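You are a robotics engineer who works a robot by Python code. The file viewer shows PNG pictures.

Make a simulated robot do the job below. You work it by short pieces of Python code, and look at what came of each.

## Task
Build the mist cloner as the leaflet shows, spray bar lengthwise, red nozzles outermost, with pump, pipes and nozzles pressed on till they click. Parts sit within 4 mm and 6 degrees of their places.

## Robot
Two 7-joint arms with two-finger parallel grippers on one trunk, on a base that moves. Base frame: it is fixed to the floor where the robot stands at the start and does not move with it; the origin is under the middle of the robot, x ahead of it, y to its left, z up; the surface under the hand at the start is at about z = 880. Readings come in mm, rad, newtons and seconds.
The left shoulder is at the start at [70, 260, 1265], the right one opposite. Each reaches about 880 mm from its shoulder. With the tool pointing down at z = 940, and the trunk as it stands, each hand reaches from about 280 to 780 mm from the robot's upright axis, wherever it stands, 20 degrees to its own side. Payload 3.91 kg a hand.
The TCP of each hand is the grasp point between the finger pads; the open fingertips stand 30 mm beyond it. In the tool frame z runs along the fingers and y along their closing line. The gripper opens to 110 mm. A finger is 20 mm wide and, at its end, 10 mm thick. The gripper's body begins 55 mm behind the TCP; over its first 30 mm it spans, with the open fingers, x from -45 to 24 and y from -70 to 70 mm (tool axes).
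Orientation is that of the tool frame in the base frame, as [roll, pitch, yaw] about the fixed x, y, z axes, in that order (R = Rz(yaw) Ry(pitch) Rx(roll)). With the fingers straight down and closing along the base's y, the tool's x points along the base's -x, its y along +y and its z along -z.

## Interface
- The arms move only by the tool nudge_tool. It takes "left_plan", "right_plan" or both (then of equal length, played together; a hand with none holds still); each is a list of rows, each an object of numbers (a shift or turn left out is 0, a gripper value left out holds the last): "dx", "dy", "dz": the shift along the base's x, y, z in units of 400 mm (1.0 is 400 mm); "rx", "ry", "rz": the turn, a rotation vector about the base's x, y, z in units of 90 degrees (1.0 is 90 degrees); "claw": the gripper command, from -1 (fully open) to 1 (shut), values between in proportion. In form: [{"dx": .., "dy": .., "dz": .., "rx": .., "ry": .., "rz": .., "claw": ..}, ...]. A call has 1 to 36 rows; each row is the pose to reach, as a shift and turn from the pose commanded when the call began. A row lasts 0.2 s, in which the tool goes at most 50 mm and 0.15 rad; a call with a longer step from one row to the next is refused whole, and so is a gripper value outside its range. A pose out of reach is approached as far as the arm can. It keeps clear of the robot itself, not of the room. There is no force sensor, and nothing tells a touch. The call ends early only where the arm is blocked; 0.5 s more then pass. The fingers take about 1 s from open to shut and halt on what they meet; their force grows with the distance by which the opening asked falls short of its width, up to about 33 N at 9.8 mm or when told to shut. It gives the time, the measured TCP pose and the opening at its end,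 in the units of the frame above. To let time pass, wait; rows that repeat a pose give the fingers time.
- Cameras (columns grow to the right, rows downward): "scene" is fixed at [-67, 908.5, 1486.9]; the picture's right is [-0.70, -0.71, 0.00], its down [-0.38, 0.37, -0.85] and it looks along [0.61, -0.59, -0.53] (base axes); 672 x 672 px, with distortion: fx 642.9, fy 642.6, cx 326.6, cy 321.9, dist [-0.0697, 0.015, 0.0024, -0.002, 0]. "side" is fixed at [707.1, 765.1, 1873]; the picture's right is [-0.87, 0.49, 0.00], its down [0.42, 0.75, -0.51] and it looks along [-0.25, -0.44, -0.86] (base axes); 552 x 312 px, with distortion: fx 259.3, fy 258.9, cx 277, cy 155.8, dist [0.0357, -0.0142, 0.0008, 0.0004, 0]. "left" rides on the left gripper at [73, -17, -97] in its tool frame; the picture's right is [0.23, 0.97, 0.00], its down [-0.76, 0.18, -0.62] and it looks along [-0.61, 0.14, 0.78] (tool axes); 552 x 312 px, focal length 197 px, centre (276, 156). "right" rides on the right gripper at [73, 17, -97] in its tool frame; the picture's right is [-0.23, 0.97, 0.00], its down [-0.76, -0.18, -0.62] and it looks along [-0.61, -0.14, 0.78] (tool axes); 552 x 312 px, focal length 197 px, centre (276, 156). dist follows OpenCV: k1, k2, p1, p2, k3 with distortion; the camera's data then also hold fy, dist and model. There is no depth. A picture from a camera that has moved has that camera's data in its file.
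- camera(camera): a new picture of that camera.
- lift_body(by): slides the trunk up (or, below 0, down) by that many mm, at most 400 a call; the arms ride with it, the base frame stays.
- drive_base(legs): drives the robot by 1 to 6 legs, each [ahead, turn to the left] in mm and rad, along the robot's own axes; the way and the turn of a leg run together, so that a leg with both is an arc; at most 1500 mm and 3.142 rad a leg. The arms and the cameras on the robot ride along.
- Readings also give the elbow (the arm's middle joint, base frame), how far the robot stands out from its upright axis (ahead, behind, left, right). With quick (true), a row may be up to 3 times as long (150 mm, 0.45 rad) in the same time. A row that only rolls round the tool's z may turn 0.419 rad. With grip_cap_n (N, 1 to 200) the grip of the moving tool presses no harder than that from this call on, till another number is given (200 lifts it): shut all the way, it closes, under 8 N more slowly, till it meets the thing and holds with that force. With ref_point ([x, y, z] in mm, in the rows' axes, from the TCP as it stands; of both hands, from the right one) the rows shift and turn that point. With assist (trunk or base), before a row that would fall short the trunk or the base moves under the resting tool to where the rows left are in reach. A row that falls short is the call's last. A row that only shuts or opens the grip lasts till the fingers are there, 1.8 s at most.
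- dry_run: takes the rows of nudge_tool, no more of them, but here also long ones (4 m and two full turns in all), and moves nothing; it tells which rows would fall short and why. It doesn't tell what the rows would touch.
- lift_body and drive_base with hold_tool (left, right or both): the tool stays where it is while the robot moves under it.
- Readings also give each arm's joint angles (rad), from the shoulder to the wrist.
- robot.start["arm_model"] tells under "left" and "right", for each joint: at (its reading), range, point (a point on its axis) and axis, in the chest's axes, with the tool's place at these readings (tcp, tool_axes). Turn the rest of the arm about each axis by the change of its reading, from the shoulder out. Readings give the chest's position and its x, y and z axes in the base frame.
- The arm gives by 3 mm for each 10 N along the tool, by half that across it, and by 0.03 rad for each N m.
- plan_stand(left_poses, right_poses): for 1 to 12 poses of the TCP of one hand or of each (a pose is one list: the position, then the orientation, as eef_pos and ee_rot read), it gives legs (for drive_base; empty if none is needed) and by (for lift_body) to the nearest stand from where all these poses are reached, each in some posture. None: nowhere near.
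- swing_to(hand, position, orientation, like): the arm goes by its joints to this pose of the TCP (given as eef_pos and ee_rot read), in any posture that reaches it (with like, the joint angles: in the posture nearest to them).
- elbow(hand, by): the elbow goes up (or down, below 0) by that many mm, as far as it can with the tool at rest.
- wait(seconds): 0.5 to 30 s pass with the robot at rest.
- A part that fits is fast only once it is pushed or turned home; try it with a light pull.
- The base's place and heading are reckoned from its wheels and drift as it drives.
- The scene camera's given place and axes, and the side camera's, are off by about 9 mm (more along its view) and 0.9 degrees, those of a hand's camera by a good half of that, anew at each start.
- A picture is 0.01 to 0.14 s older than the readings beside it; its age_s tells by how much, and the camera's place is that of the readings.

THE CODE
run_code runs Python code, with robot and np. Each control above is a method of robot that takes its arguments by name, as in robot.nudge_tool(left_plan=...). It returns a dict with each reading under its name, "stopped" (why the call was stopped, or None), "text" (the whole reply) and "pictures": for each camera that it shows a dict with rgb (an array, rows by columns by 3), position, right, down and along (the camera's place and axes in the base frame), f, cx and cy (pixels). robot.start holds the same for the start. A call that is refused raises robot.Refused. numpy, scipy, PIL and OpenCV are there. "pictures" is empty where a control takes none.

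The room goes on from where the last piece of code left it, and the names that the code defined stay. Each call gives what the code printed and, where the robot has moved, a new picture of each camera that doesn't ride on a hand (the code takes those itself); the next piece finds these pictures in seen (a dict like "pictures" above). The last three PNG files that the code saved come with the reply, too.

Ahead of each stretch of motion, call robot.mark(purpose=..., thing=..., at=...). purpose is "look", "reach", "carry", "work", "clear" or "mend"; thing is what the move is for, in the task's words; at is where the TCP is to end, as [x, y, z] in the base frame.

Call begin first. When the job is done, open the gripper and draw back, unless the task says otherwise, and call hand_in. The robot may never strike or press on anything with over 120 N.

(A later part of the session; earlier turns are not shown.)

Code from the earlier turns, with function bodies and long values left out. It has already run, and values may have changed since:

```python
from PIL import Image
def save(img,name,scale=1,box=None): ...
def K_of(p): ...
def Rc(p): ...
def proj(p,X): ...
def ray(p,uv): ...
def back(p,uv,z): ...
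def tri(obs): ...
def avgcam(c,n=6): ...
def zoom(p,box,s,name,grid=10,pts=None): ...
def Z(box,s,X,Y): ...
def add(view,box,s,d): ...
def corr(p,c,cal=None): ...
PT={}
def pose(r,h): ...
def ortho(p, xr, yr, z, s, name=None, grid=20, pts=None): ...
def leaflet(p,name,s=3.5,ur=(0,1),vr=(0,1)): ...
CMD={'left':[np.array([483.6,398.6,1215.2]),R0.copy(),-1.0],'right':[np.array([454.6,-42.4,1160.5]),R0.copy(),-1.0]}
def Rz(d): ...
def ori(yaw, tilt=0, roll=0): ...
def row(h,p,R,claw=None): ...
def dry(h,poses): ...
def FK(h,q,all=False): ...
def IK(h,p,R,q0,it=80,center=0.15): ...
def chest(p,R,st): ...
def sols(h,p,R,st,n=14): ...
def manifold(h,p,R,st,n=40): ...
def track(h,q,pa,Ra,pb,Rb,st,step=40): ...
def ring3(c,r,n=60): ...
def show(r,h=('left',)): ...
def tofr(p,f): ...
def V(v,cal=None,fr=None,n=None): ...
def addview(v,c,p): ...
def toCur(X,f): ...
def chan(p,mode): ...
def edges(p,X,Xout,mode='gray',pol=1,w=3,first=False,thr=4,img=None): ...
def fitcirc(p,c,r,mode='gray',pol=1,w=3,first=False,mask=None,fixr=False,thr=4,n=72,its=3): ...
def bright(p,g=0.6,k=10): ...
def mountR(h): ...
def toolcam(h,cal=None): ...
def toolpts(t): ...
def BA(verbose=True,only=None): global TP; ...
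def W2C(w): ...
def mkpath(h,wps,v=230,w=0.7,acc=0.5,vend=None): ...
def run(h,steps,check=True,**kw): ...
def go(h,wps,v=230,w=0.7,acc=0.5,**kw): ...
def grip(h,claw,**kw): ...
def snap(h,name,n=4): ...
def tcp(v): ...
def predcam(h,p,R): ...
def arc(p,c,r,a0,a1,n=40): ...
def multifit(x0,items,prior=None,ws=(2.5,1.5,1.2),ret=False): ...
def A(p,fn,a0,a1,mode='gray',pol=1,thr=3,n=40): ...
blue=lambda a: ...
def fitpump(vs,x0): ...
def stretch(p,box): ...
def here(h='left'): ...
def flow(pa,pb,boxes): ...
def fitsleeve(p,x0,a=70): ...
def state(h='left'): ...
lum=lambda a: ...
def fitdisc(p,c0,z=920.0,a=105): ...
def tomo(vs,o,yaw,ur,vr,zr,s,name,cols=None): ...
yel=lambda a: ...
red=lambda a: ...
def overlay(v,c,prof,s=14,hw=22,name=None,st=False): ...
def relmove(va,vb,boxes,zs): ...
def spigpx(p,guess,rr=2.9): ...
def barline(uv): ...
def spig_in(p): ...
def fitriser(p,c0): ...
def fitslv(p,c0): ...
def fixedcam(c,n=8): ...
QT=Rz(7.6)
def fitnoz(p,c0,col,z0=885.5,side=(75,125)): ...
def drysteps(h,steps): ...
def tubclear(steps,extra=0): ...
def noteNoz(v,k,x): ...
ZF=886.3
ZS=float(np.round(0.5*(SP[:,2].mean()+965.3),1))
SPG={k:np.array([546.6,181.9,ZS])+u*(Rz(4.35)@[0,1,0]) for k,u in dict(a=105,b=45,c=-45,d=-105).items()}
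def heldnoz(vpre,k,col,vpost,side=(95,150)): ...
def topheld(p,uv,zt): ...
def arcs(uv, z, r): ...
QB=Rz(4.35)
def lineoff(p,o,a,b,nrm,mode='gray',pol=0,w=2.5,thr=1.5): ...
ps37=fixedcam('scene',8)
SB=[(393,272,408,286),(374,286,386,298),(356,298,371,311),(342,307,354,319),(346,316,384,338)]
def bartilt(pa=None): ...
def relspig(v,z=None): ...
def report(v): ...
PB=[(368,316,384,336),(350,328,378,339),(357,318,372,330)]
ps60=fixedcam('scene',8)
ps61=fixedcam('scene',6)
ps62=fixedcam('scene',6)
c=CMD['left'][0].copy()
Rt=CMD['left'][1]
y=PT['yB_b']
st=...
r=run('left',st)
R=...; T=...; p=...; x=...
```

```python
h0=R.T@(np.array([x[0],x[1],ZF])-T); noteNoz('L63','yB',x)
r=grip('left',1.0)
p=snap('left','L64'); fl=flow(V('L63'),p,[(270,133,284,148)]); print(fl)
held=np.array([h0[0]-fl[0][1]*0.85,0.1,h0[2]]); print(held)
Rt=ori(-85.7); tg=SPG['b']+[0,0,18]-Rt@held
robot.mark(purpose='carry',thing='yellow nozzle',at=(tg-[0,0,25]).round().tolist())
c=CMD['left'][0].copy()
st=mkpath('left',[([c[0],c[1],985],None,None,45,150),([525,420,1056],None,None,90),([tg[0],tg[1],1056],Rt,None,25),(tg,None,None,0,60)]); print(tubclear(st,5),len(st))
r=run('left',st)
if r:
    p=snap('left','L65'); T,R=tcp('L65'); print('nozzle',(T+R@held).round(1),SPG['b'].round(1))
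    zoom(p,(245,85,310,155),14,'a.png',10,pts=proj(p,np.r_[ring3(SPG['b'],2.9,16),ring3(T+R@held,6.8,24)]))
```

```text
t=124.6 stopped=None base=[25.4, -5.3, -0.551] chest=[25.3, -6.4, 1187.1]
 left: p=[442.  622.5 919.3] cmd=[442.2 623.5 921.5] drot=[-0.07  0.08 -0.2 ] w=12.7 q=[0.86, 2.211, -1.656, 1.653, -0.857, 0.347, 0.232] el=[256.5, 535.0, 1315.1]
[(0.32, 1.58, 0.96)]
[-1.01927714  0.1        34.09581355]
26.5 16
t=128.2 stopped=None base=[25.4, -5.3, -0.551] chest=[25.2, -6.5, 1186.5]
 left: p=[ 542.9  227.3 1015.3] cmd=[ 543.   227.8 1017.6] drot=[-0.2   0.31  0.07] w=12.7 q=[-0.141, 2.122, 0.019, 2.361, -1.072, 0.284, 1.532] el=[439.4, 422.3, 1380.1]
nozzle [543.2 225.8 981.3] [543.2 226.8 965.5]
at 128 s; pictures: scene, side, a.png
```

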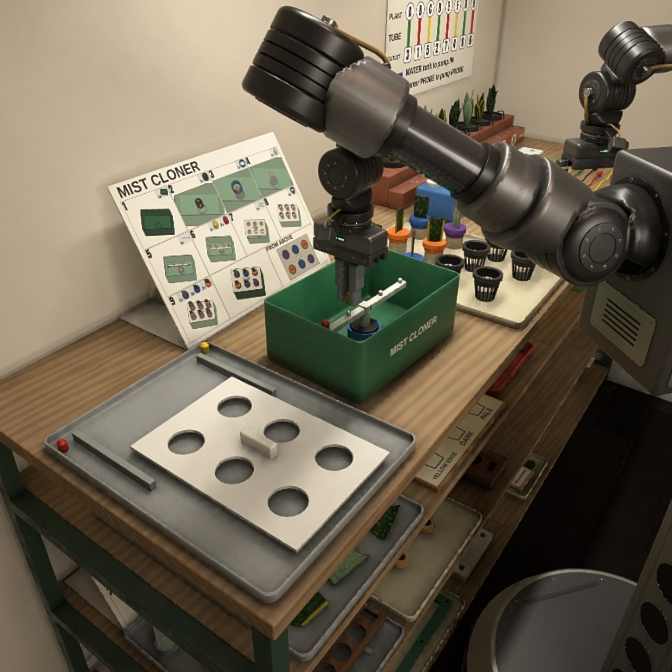

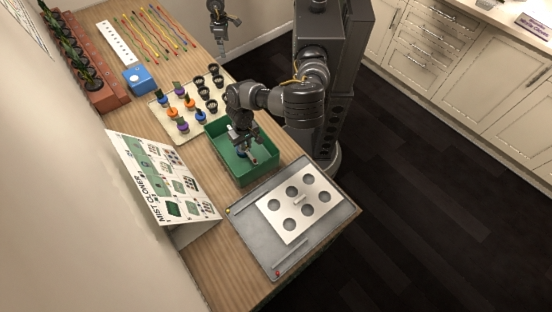

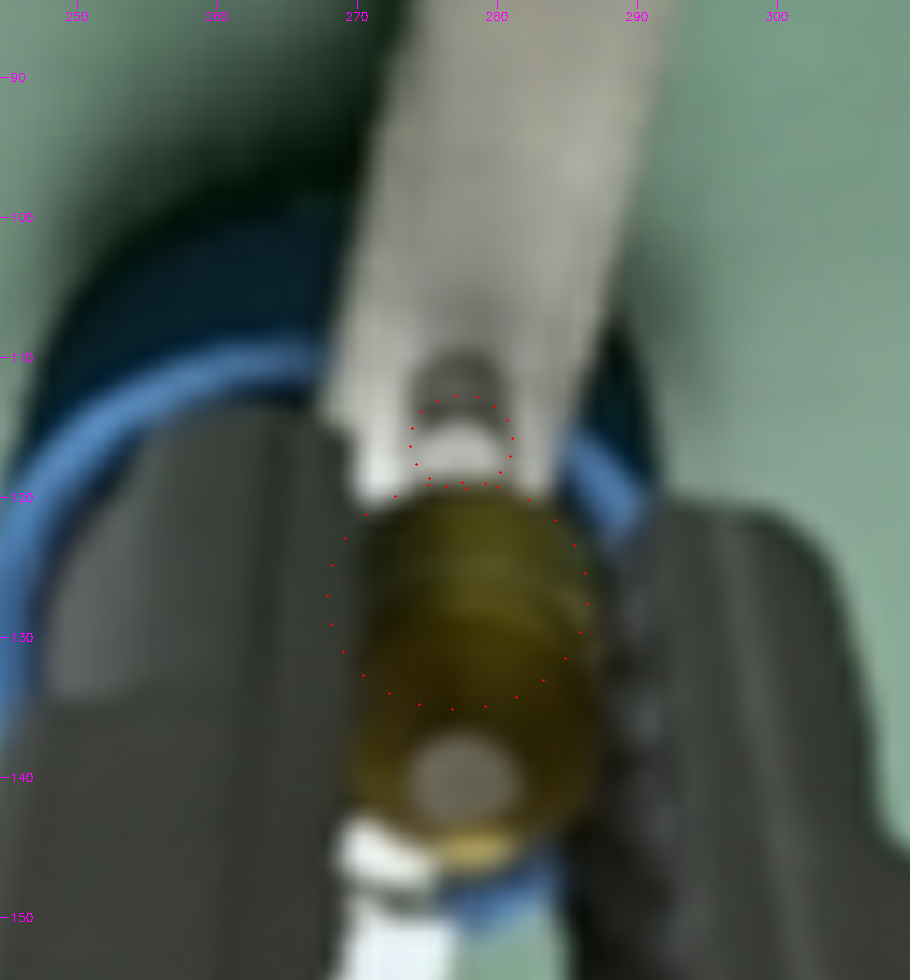

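```python
def topdisc(p,c,z=975.3,r=2.9,mode=lambda a:a[...,1]):
    return multifit([c[0],c[1],r,z],[A(p,lambda x:(x[0],x[1],x[3],x[2]),-180,180,mode,-1,1)],prior=[4,4,.5,.001],ws=(3,1.5,1))[0]
def nozout(p,c,col,z=971.8):
    return multifit([c[0],c[1],6.8,z],[A(p,lambda x:(x[0],x[1],x[3],x[2]),-180,180,col,-1,2)],prior=[4,4,.5,.001],ws=(3,1.5,1))[0]
p=V('L65'); T,R=tcp('L65'); cur=T+R@held
sp=back(p,(277.5,117.6),ZS); an=nozout(p,SPG['a'],red); print('spigot',sp.round(2),'anchor',an.round(2),'->',(an[:2]-60*QB[:2,1]).round(2),'nozzle',cur.round(2))
tgt=0.5*(sp[:2]+an[:2]-60*QB[:2,1]); rel=tgt-an[:2]
d=np.r_[tgt-cur[:2],0]; d[2]=ZS+3+held[2]-CMD['left'][0][2]; off=T-CMD['left'][0]; d[:2]+=0.5*off[:2]; print(d.round(2))
r=go('left',[(CMD['left'][0]+d,None,None)],v=35)
p=snap('left','L66'); T,R=tcp('L66'); cur=T+R@held; an=nozout(p,SPG['a'],red); print('target',(an[:2]+rel).round(2),'nozzle',cur.round(2))
zoom(p,(245,0,345,155),6.5,'a.png',10,pts=proj(p,np.r_[ring3((an[0],an[1],an[3]),an[2],24),ring3((*(an[:2]+rel),958.5),3.2,16)]))
psb=fixedcam('scene',8); zoom(psb,(305,265,420,345),8,'b.png',10)
```

```text
spigot [543.6  225.53 965.5 ] anchor [538.77 285.79   6.67 971.8 ] -> [543.32 225.96] nozzle [543.18 225.77 981.3 ]
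[  0.37  -0.47 -15.  ]
t=129.7 stopped=None base=[25.4, -5.3, -0.551] chest=[25.4, -6.9, 1186.5]
 left: p=[543.9 227.7 999.9] cmd=[ 543.4  227.3 1002.6] drot=[-0.31  0.3  -0.05] w=12.7 q=[-0.183, 2.101, 0.017, 2.363, -1.059, 0.237, 1.532] el=[445.9, 421.7, 1366.9]
target [544.4  226.83] nozzle [544.18 226.25 967.23]
at 130 s; pictures: scene, side, a.png, b.png
```

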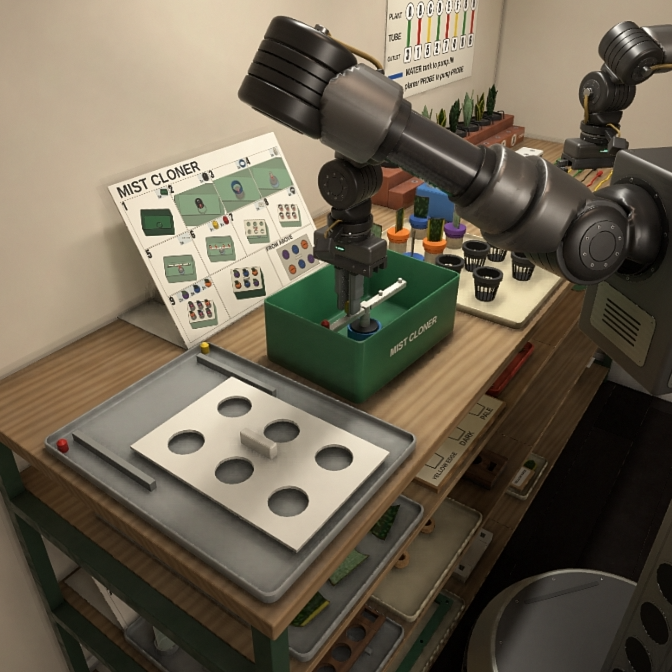

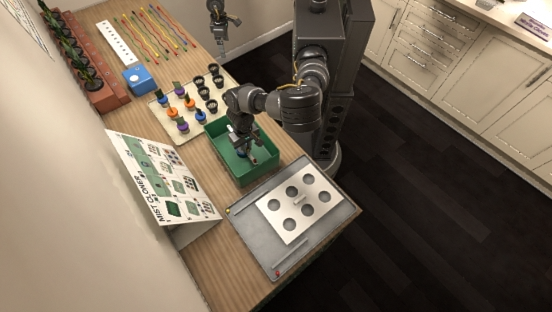

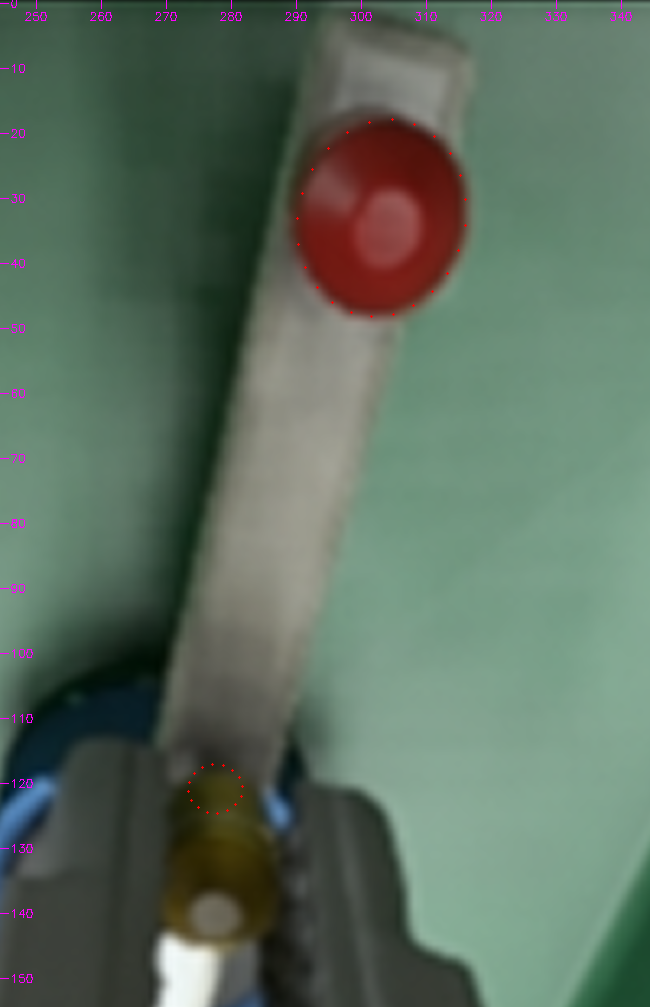

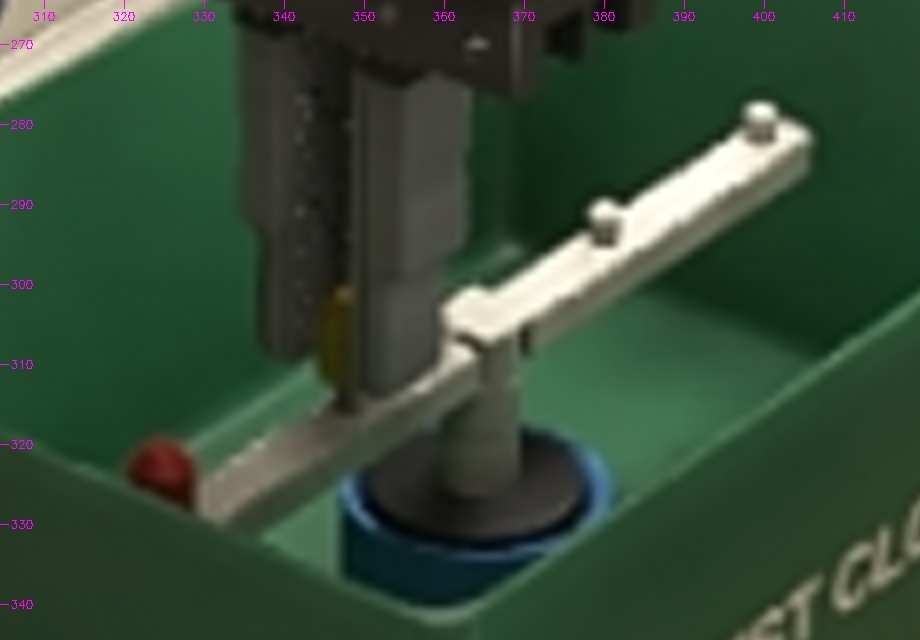

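```python
robot.mark(purpose='work',thing='yellow nozzle',at=[543.5,228,992])
GB=[(393,272,408,286),(374,286,386,298),(319,317,329,324),(356,324,384,338)]
def gauge(v,u,boxes=GB,us=(-105,105),ii=(0,2)):
    p=snap('left',v); T,R=tcp(v); nb=T+R@held; ps=fixedcam('scene',6); f=flow(psb,ps,boxes)
    tilt=(f[ii[1]][1]-f[ii[0]][1])*1.95/(us[1]-us[0]); dl=tilt*u
    o=dict(z=round(nb[2],2),zoff=round(T[2]-CMD['left'][0][2],2),tilt=round(np.degrees(tilt),2),entered=round(ZS-dl-nb[2],2))
    print(v,nb[:2].round(1),{k:float(x) for k,x in o.items()},f); return o
c=CMD['left'][0].copy()
r=go('left',[(c+[0.1,0.4,-0.7],None,None,0.5),(c+[0.1,0.4,-4.5],None,None)],v=10); o=gauge('L67',45)
if o['zoff']<1.5:
    r=go('left',[(CMD['left'][0]+[0,0,-3],None,None)],v=10); o=gauge('L68',45)
```

```text
t=131.0 stopped=None base=[25.4, -5.3, -0.551] chest=[25.1, -6.9, 1186.6]
 left: p=[542.6 227.2 997.7] cmd=[543.5 227.7 998.1] drot=[-0.19  0.19 -0.05] w=12.7 q=[-0.194, 2.1, 0.021, 2.363, -1.058, 0.229, 1.534] el=[449.9, 422.7, 1369.8]
L67 [543. 226.] {'z': 964.07, 'zoff': 0.07, 'tilt': 0.12, 'entered': 1.33} [(-0.39, -0.18, 0.997), (-0.13, -0.16, 0.997), (0.27, 0.04, 0.983), (-0.07, 0.05, 0.997)]
t=131.9 stopped=None base=[25.4, -5.3, -0.551] chest=[24.8, -6.8, 1184.7]
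 left: p=[542.9 228.7 996.8] cmd=[543.5 227.7 995.1] drot=[-0.29  0.07  0.01] w=12.7 q=[-0.195, 2.096, 0.017, 2.365, -1.058, 0.222, 1.534] el=[449.3, 422.4, 1361.2]
L68 [543.1 226.9] {'z': 963.43, 'zoff': 2.43, 'tilt': 0.38, 'entered': 1.77} [(-0.5, -0.59, 0.995), (-0.35, -0.35, 0.997), (0.73, 0.13, 0.939), (-0.1, 0.08, 0.997)]
at 132 s; pictures: scene, side
```

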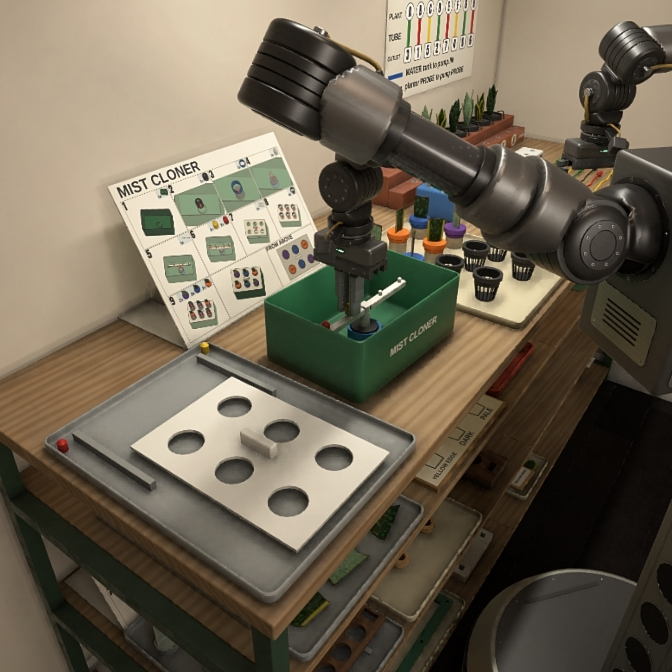

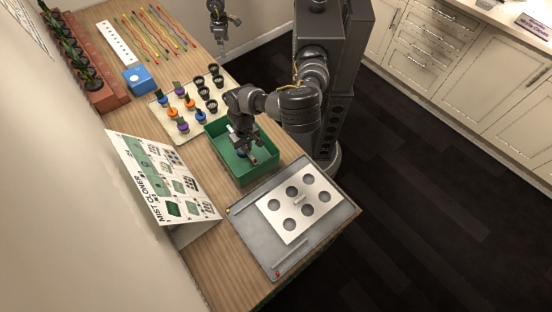

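```python
r=go('left',[(CMD['left'][0]+[0.3,0,-3],None,None)],v=10); o=gauge('L69',45)
if o['entered']<6.3 and o['zoff']<6.5:
    r=go('left',[(CMD['left'][0]+[0,0,-2.5],None,None)],v=10); o=gauge('L70',45)
```

```text
t=132.8 stopped=None base=[25.4, -5.3, -0.551] chest=[24.5, -6.6, 1184.7]
 left: p=[543.2 225.8 994.8] cmd=[543.8 227.7 992.1] drot=[-0.18  0.08  0.01] w=12.7 q=[-0.206, 2.096, 0.021, 2.363, -1.054, 0.216, 1.534] el=[452.0, 421.9, 1363.0]
L69 [543.  225.4] {'z': 961.28, 'zoff': 3.28, 'tilt': 0.43, 'entered': 3.88} [(-0.7, -0.78, 0.996), (-0.36, -0.33, 0.996), (1.11, 0.03, 0.913), (-0.07, 0.06, 0.997)]
t=133.7 stopped=None base=[25.4, -5.3, -0.551] chest=[24.3, -6.4, 1184.7]
 left: p=[542.4 227.7 991.3] cmd=[543.8 227.7 989.6] drot=[-0.02  0.26 -0.16] w=12.7 q=[-0.223, 2.094, 0.026, 2.361, -1.051, 0.208, 1.534] el=[454.7, 422.1, 1363.5]
L70 [543.4 226.5] {'z': 957.88, 'zoff': 2.38, 'tilt': 0.33, 'entered': 7.36} [(-0.56, -0.62, 0.996), (-0.33, -0.35, 0.996), (1.02, 0.0, 0.916), (-0.02, 0.04, 0.997)]
at 134 s; pictures: scene, side
```

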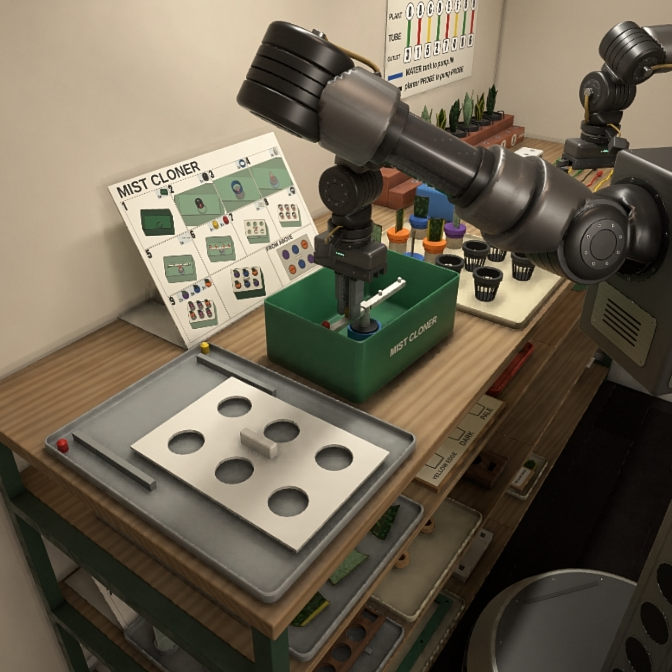

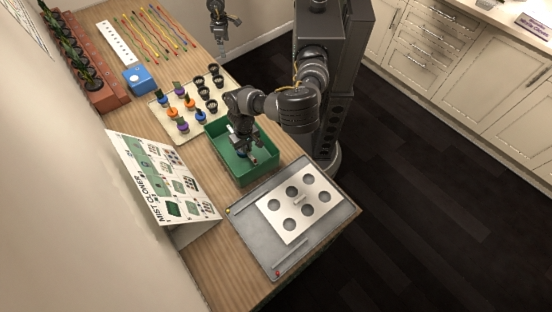

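```python
r=go('left',[(CMD['left'][0]+[0,0,-2],None,None)],v=10); o=gauge('L71',45)
print('70->71',flow(V('L70'),V('L71'),[(286,14,320,54),(268,130,288,147)]))
z0=ZS-o['entered']+held[2]; c=CMD['left'][0].copy()
r=go('left',[([c[0],c[1],z0+3.8],None,None)],v=20); o2=gauge('L72',45)
print('71->72',flow(V('L71'),V('L72'),[(286,14,320,54),(268,130,288,147)]))
```

```text
t=134.5 stopped=None base=[25.4, -5.3, -0.551] chest=[24.1, -7.2, 1183.9]
 left: p=[542.3 227.8 991. ] cmd=[543.8 227.7 987.6] drot=[-0.02  0.21 -0.16] w=12.6 q=[-0.222, 2.093, 0.024, 2.361, -1.051, 0.206, 1.534] el=[452.4, 422.5, 1363.8]
L71 [543.3 226.6] {'z': 957.65, 'zoff': 4.15, 'tilt': 0.56, 'entered': 7.41} [(-0.47, -0.83, 0.995), (-0.29, -0.37, 0.996), (0.79, 0.22, 0.918), (-0.08, 0.04, 0.997)]
70->71 [(-0.05, -0.14, 0.998), (-0.01, 0.02, 1.0)]
t=135.9 stopped=None base=[25.4, -5.3, -0.551] chest=[27.1, -6.5, 1183.5]
 left: p=[543.6 227.  992.3] cmd=[543.8 227.7 996. ] drot=[-0.26  0.36 -0.11] w=12.6 q=[-0.209, 2.093, 0.021, 2.36, -1.052, 0.218, 1.531] el=[453.3, 421.6, 1364.4]
L72 [543.7 226.1] {'z': 959.1, 'zoff': -2.8, 'tilt': -0.78, 'entered': 7.02} [(0.63, 0.8, 0.997), (0.43, 0.27, 0.996), (-0.13, -0.67, 0.905), (0.09, -0.02, 0.996)]
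71->72 [(2.56, 1.66, 0.972), (-0.09, -0.08, 0.996)]
at 136 s; pictures: scene, side
```

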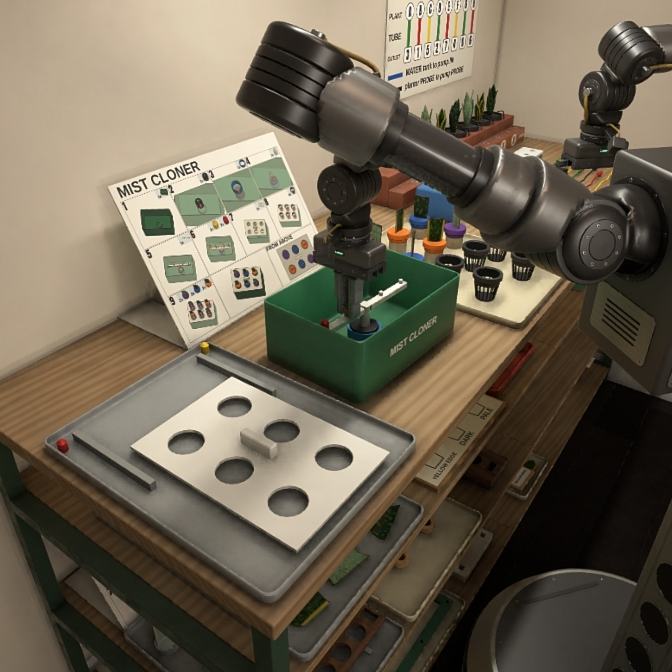

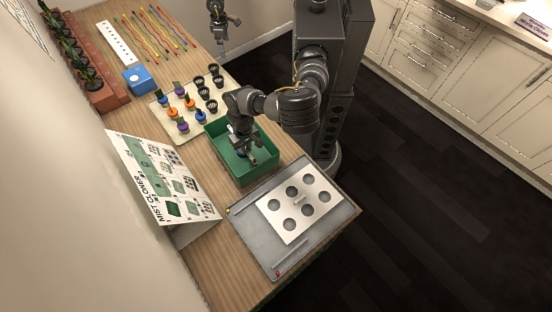

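```python
robot.mark(purpose='clear',thing='yellow nozzle',at=[543,228,1045])
c=CMD['left'][0].copy(); Rt=CMD['left'][1]
r=run('left',[(c+[0,0,-2.5],Rt,W2C(20)),(c+[0,0,-2.5],Rt,W2C(24))],check=False)
y=np.array([719.0,393.3]); robot.mark(purpose='reach',thing='yellow nozzle',at=[719,393,928])
st=mkpath('left',[([c[0],c[1],1052],None,None,30),([680,385,1052],ori(-82.4),W2C(20),45),([y[0],y[1],1000],None,None,30),([y[0],y[1],960],None,None,5,130),([y[0],y[1],941],None,None,0,50)]); print(tubclear(st))
r=run('left',st)
if r:
    p=snap('left','L73'); T,R=tcp('L73'); x,info=fitnoz(p,y,yel,ZF); print(T.round(1),x.round(1),info,(R.T@(np.array([x[0],x[1],ZF])-T)).round(2))
    zoom(p,(215,70,340,165),10,'a.png',10,pts=proj(p,np.r_[ring3((x[0],x[1],x[3]),x[2],24),ring3((x[0],x[1],x[4]),x[2],24)]))
    pse=fixedcam('scene',8); zoom(pse,(160,260,260,370),9,'b.png',10)
```

```text
t=136.6 stopped=None base=[25.4, -5.3, -0.551] chest=[25.0, -6.5, 1183.7]
 left: p=[543.4 227.5 992.9] cmd=[543.8 227.7 993.5] drot=[-0.06  0.09 -0.05] w=23.9 q=[-0.211, 2.098, 0.023, 2.365, -1.054, 0.211, 1.538] el=[454.1, 421.3, 1366.7]
21.5
t=139.7 stopped=None base=[25.4, -5.3, -0.551] chest=[25.2, -6.5, 1183.7]
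 left: p=[717.2 394.5 939.3] cmd=[719.  393.3 941. ] drot=[-0.23  0.    0.03] w=20.7 q=[-0.538, 2.016, -0.093, 1.428, -0.944, 0.468, 0.798] el=[490.3, 413.1, 1306.0]
[717.5 394.2 940.2] [718.7 393.3   7.  886.3 899.9] [(40, 0.01), (20, -0.0), (20, 0.01)] [-0.93  1.14 53.87]
at 140 s; pictures: scene, side, a.png, b.png
```

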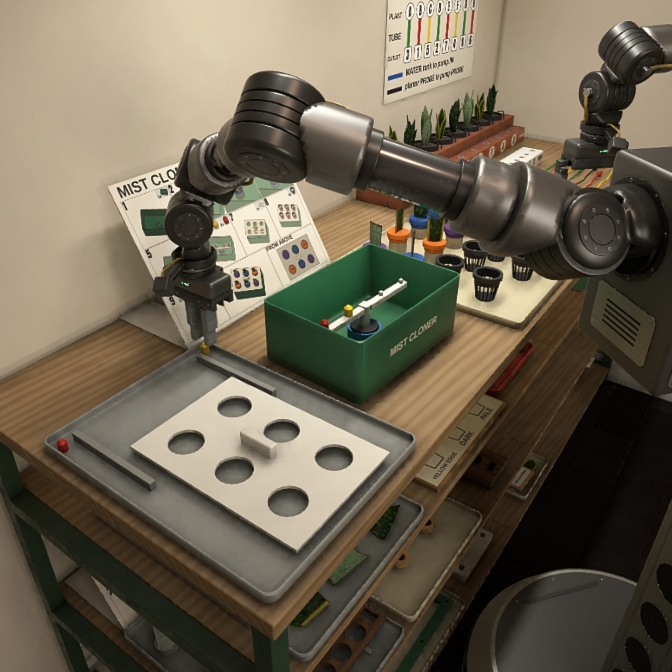

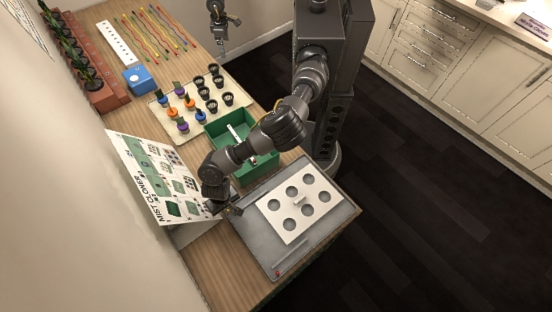

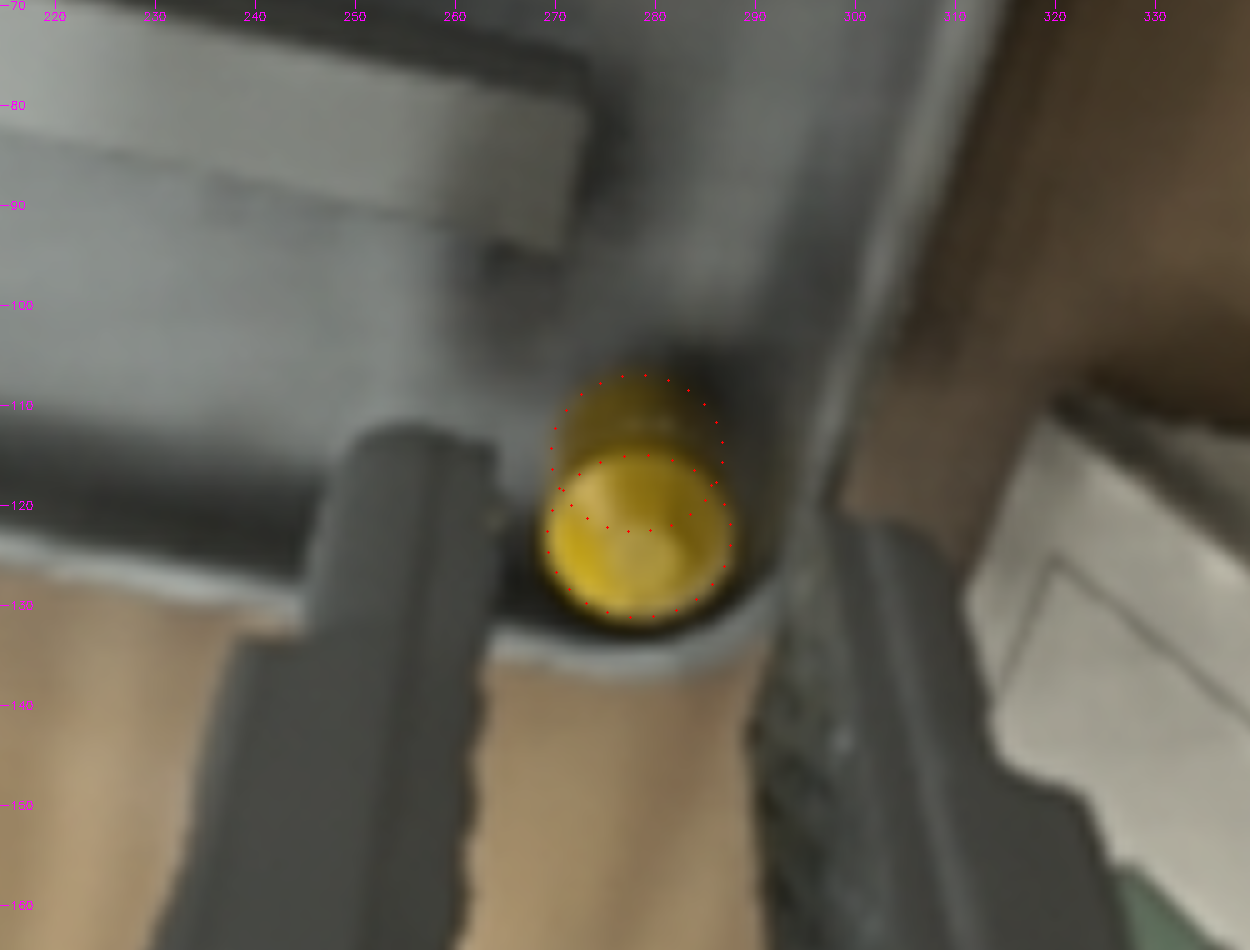

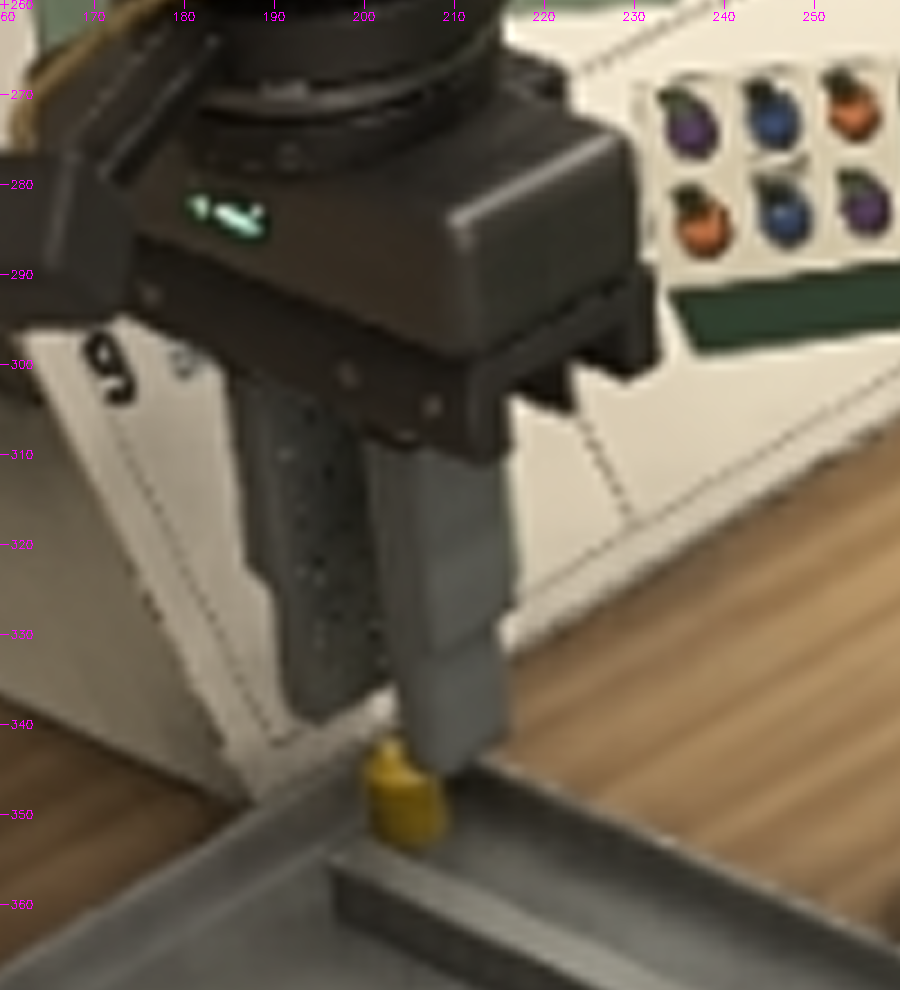

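```python
c=CMD['left'][0].copy()
r=go('left',[(c+[0.6,0,-4],None,None,2),([c[0]+0.6,c[1],927.0],None,None)],v=20)
p=snap('left','L74'); T,R=tcp('L74'); x,info=fitnoz(p,y,yel,ZF,side=(95,150)); print(T.round(1),x.round(1),info,(R.T@(np.array([x[0],x[1],ZF])-T)).round(2))
zoom(p,(235,90,320,160),12,'a.png',10); pse=fixedcam('scene',8); zoom(stretch(pse,(185,325,225,360)),(180,320,230,365),18,'b.png',10)
```

```text
t=141.2 stopped=None base=[25.4, -5.3, -0.551] chest=[24.8, -6.7, 1183.8]
 left: p=[720.5 393.5 928. ] cmd=[719.6 393.3 927. ] drot=[-0.14 -0.23 -0.14] w=20.9 q=[-0.585, 2.007, -0.068, 1.419, -0.918, 0.456, 0.806] el=[498.1, 413.0, 1298.8]
[720.3 393.1 928.2] [718.8 393.9   6.6 886.3 901.3] [(40, -0.0), (20, 0.08), (20, -0.09)] [ 1.01 -1.55 41.84]
at 141 s; pictures: scene, side, a.png, b.png
```

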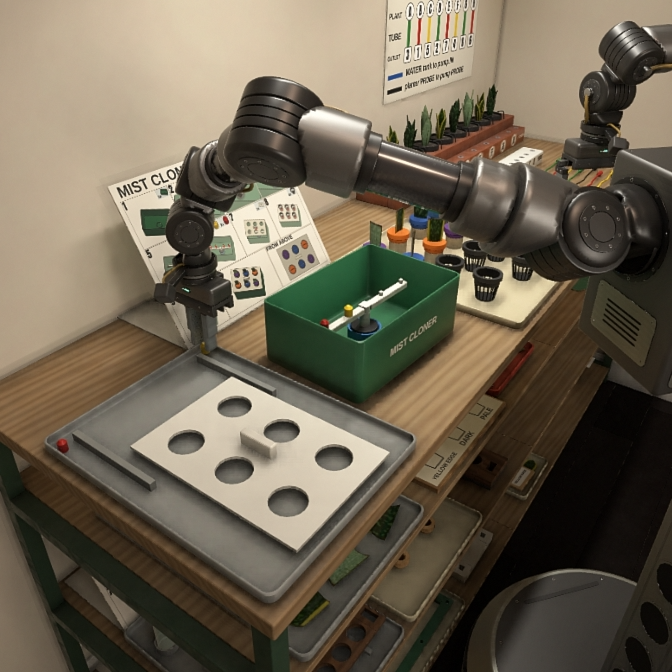

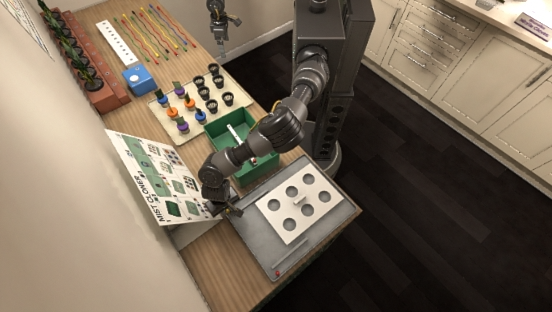

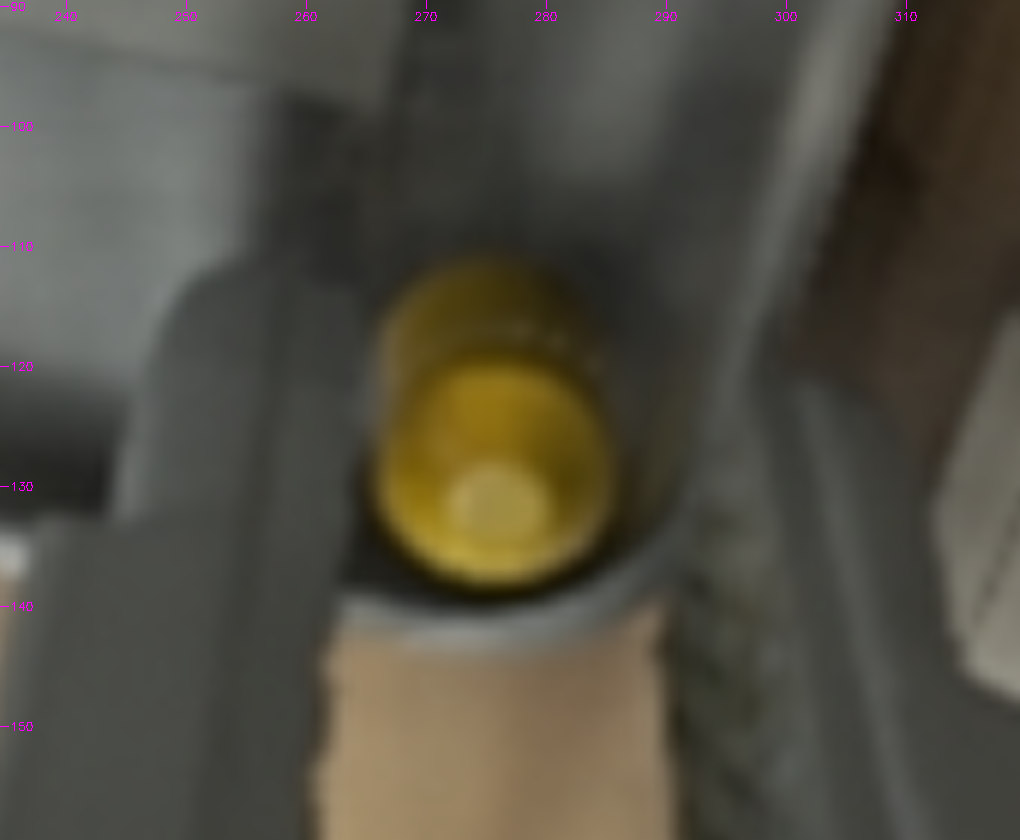

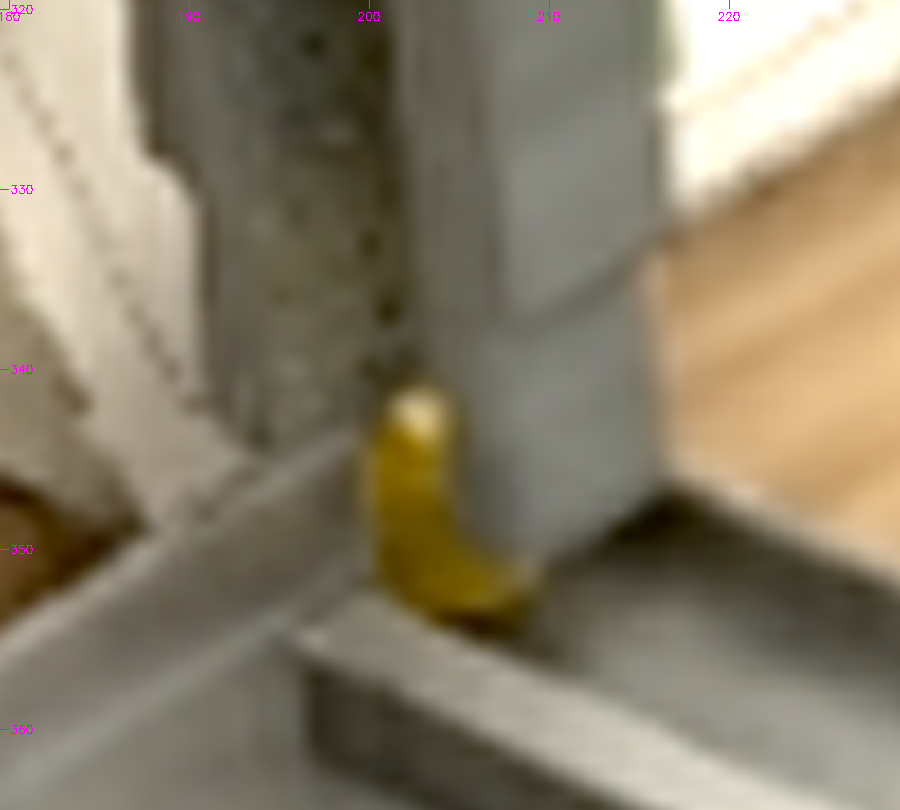

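```python
p=snap('left','L75'); T,R=tcp('L75'); print(T, CMD['left'][0])
save(p['rgb'],'a.png',2)
zoom(p,(215,130,335,220),8,'b.png')
x,info=fitnoz(p,[718.8,393.9],yel,z0=ZF); print(x,info, R.T@(np.array([x[0],x[1],ZF])-T))
print(topdisc(p,x[:2],z=ZF+17))
print(held, noteNoz)
```

```text
[720.34273958 393.1438782  928.15298394] [719.6 393.3 927. ]
[718.93113569 393.7507883    6.73524692 886.29999899 900.45491572] [(40, -0.01), (20, 0.1), (20, -0.07)] [ 0.88777856 -1.48431584 41.84545239]
[719.06259164 393.64731114   2.76150018 903.29999999]
[-1.01927714  0.1        34.09581355] <function noteNoz at 0x7fdceeb29a80>
at 141 s; pictures: a.png, b.png
```

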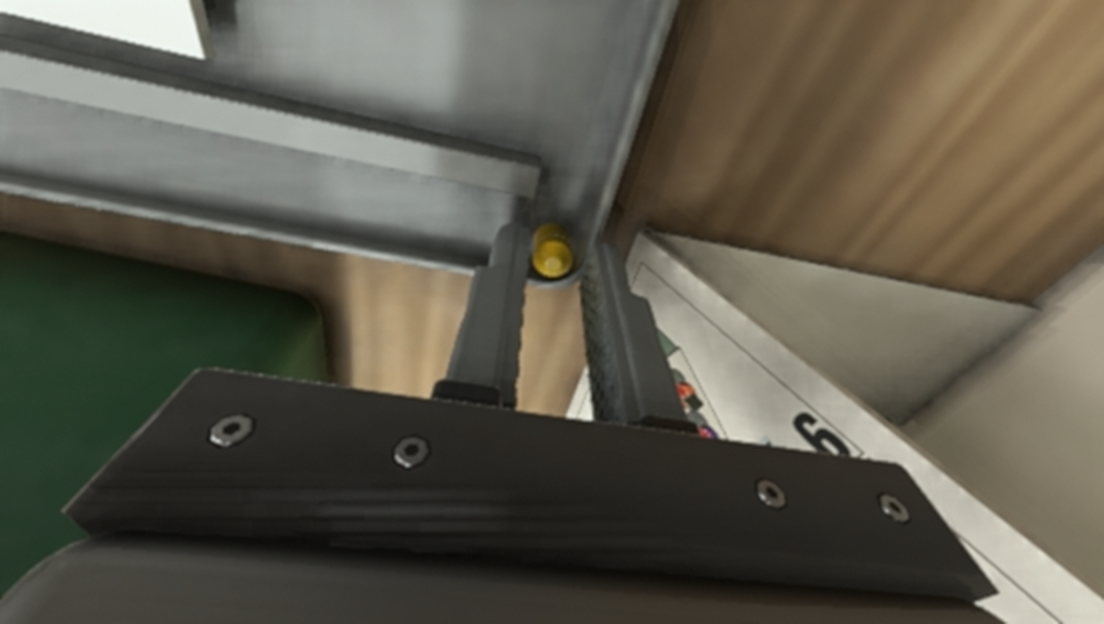

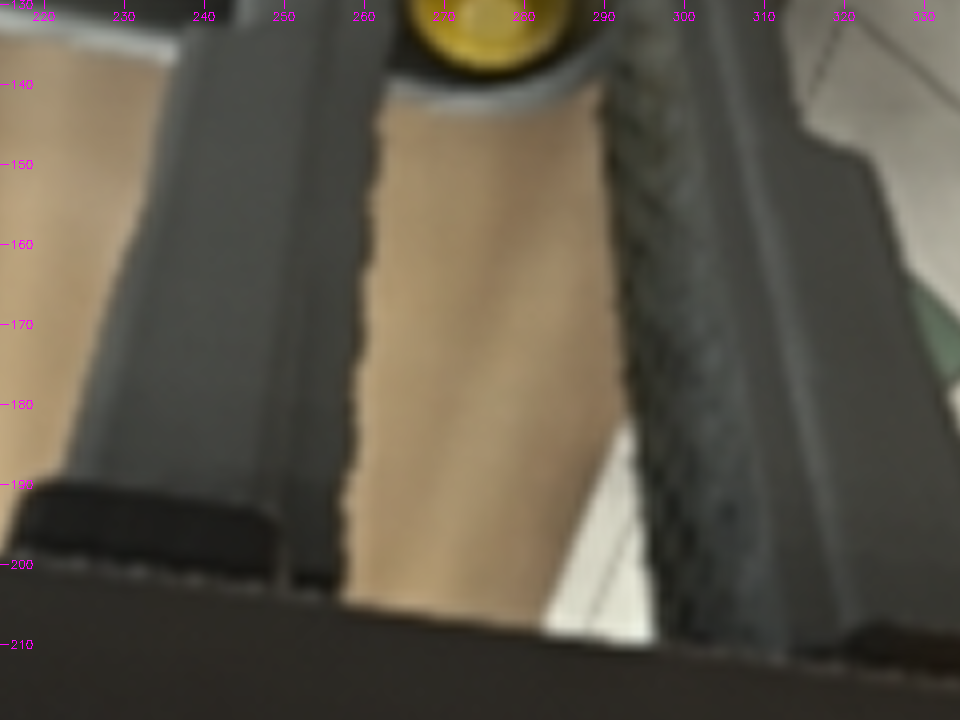

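```python
N=np.array([718.95,393.7,0])
for nm,uv,z in [('ribA',(270,80),898.8),('ribB',(267,98),898.8),('ribA2',(100,44),898.8),('ribB2',(100,63),898.8),('wall-v',(200,128),897.2),('wall+u',(310,70),897.2)]:
    X=back(p,uv,z); print(nm,X.round(1),(QT.T@(X-N)).round(1))
ortho(p,(660,750),(360,460),898.5,8,'a.png',10)
```

```text
ribA [704.2 423.7 898.8] [-10.7  31.7 898.8]
ribB [706.1 412.5 898.8] [-10.3  20.3 898.8]
ribA2 [612.2 410.2 898.8] [-103.6   30.5  898.8]
ribB2 [610.6 399.5 898.8] [-106.6   20.1  898.8]
wall-v [668.5 374.5 897.2] [-52.5 -12.4 897.2]
wall+u [724.7 436.9 897.2] [ 11.4  42.  897.2]
at 141 s; pictures: a.png
```

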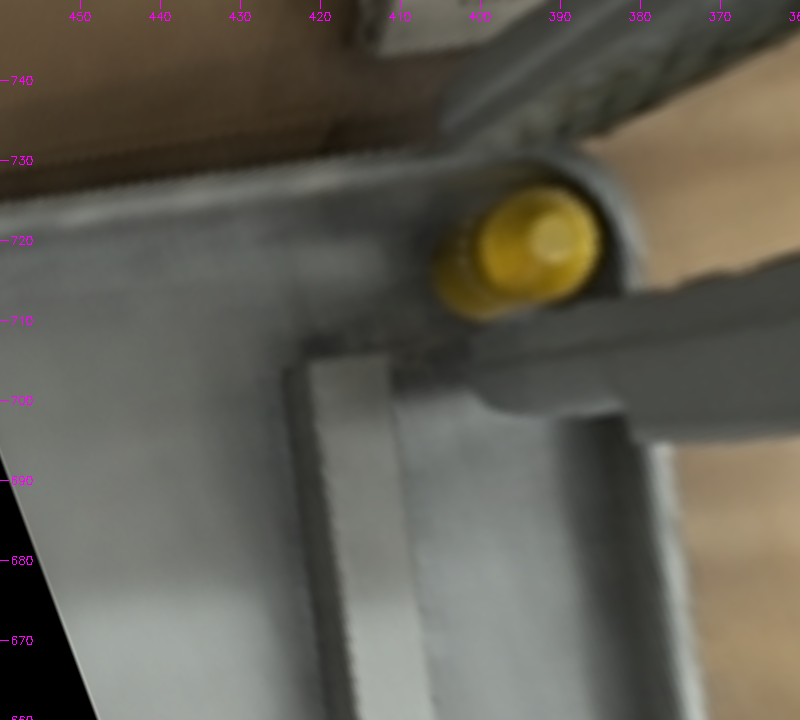

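```python
robot.mark(purpose='reach',thing='yellow nozzle',at=[718.6,393.3,927.0])
Rn=CMD['left'][1]
r=run('left',[(np.array([718.5,393.3,927.0]),Rn,W2C(20)),(np.array([718.5,393.3,927.0]),Rn,W2C(10.0))],check=False)
p=snap('left','L76'); T,R=tcp('L76'); print(T)
zoom(p,(235,95,315,155),10,'b.png')
print(topdisc(p,[719,393.7],z=ZF+17), flow(V('L75'),p,[(268,122,286,139)]))
```

```text
t=142.1 stopped=None base=[25.4, -5.3, -0.551] chest=[24.7, -6.6, 1183.6]
 left: p=[718.6 392.4 928. ] cmd=[718.5 393.3 927. ] drot=[ 0.05 -0.37 -0.2 ] w=13.5 q=[-0.576, 2.005, -0.072, 1.428, -0.92, 0.445, 0.808] el=[497.4, 416.1, 1301.8]
[718.86751056 392.91558632 928.8219277 ]
[718.97878433 392.85693783   2.79339939 903.30000002] [(1.2, 1.16, 0.901)]
at 142 s; pictures: scene, side, b.png
```

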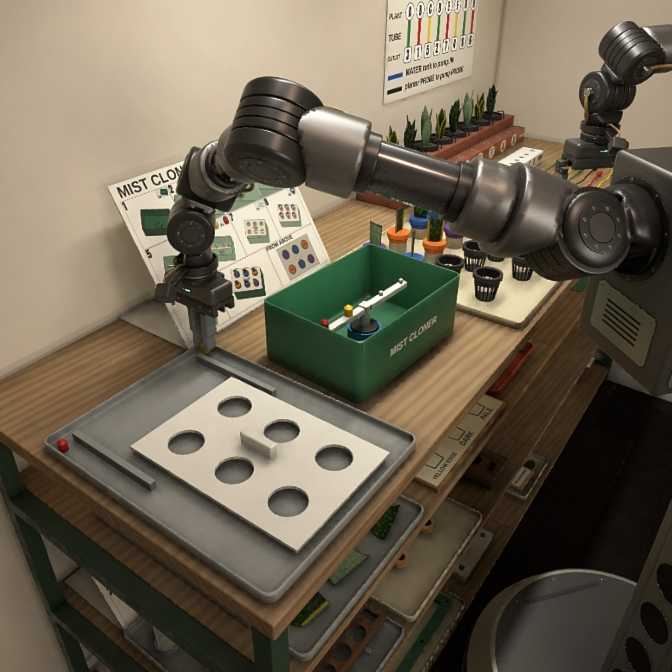

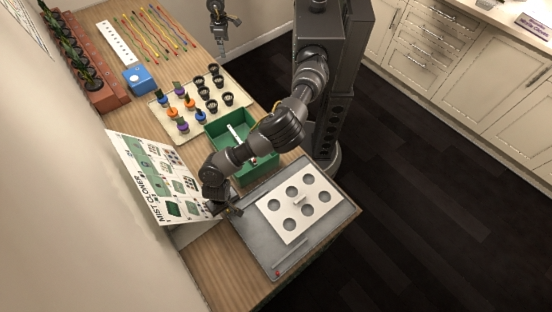

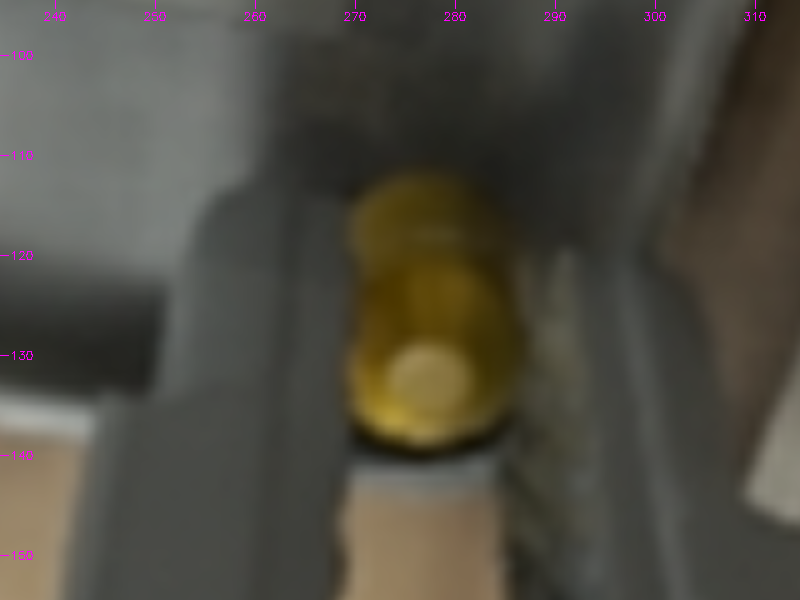

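```python
c0=CMD['left'][0].copy(); d=QT@np.array([-16,4.8,0])
robot.mark(purpose='carry',thing='yellow nozzle',at=(c0+d).round(1).tolist())
r=run('left',[(c0+[0,0,3.0]+0.1*d,Rn,None or CMD['left'][2]),(c0+[0,0,4]+0.5*d,Rn,CMD['left'][2]),(c0+[0,0,3.5]+0.9*d,Rn,CMD['left'][2]),(c0+[0,0,1.0]+d,Rn,CMD['left'][2])],check=True)
p=snap('left','L77'); T,R=tcp('L77'); print(T)
zoom(p,(215,75,335,165),8,'b.png')
x,info=fitnoz(p,(T+R@[0.3,0,42])[:2],yel,z0=ZF); print(x,info, R.T@(np.array([x[0],x[1],ZF])-T))
print(topdisc(p,x[:2],z=ZF+17), flow(V('L76'),p,[(270,122,286,139)]))
```

```text
t=143.2 stopped=None base=[25.4, -5.3, -0.551] chest=[25.1, -6.4, 1183.7]
 left: p=[702.1 394.5 927.1] cmd=[702.  395.9 928. ] drot=[-0.07  0.08 -0.14] w=13.4 q=[-0.483, 1.977, -0.124, 1.492, -0.953, 0.407, 0.81] el=[486.5, 423.8, 1299.6]
[702.32575968 394.51636149 927.23578563]
[701.89045574 396.54527795   5.91415182 886.29999968 903.25809134] [(40, -0.01), (20, 0.1), (20, -0.02)] [ 2.11586561 -0.103656   40.93356697]
[701.8864075  395.32763035   2.71036332 903.30000002] [(0.05, 0.12, 0.98)]
at 143 s; pictures: scene, side, b.png
```

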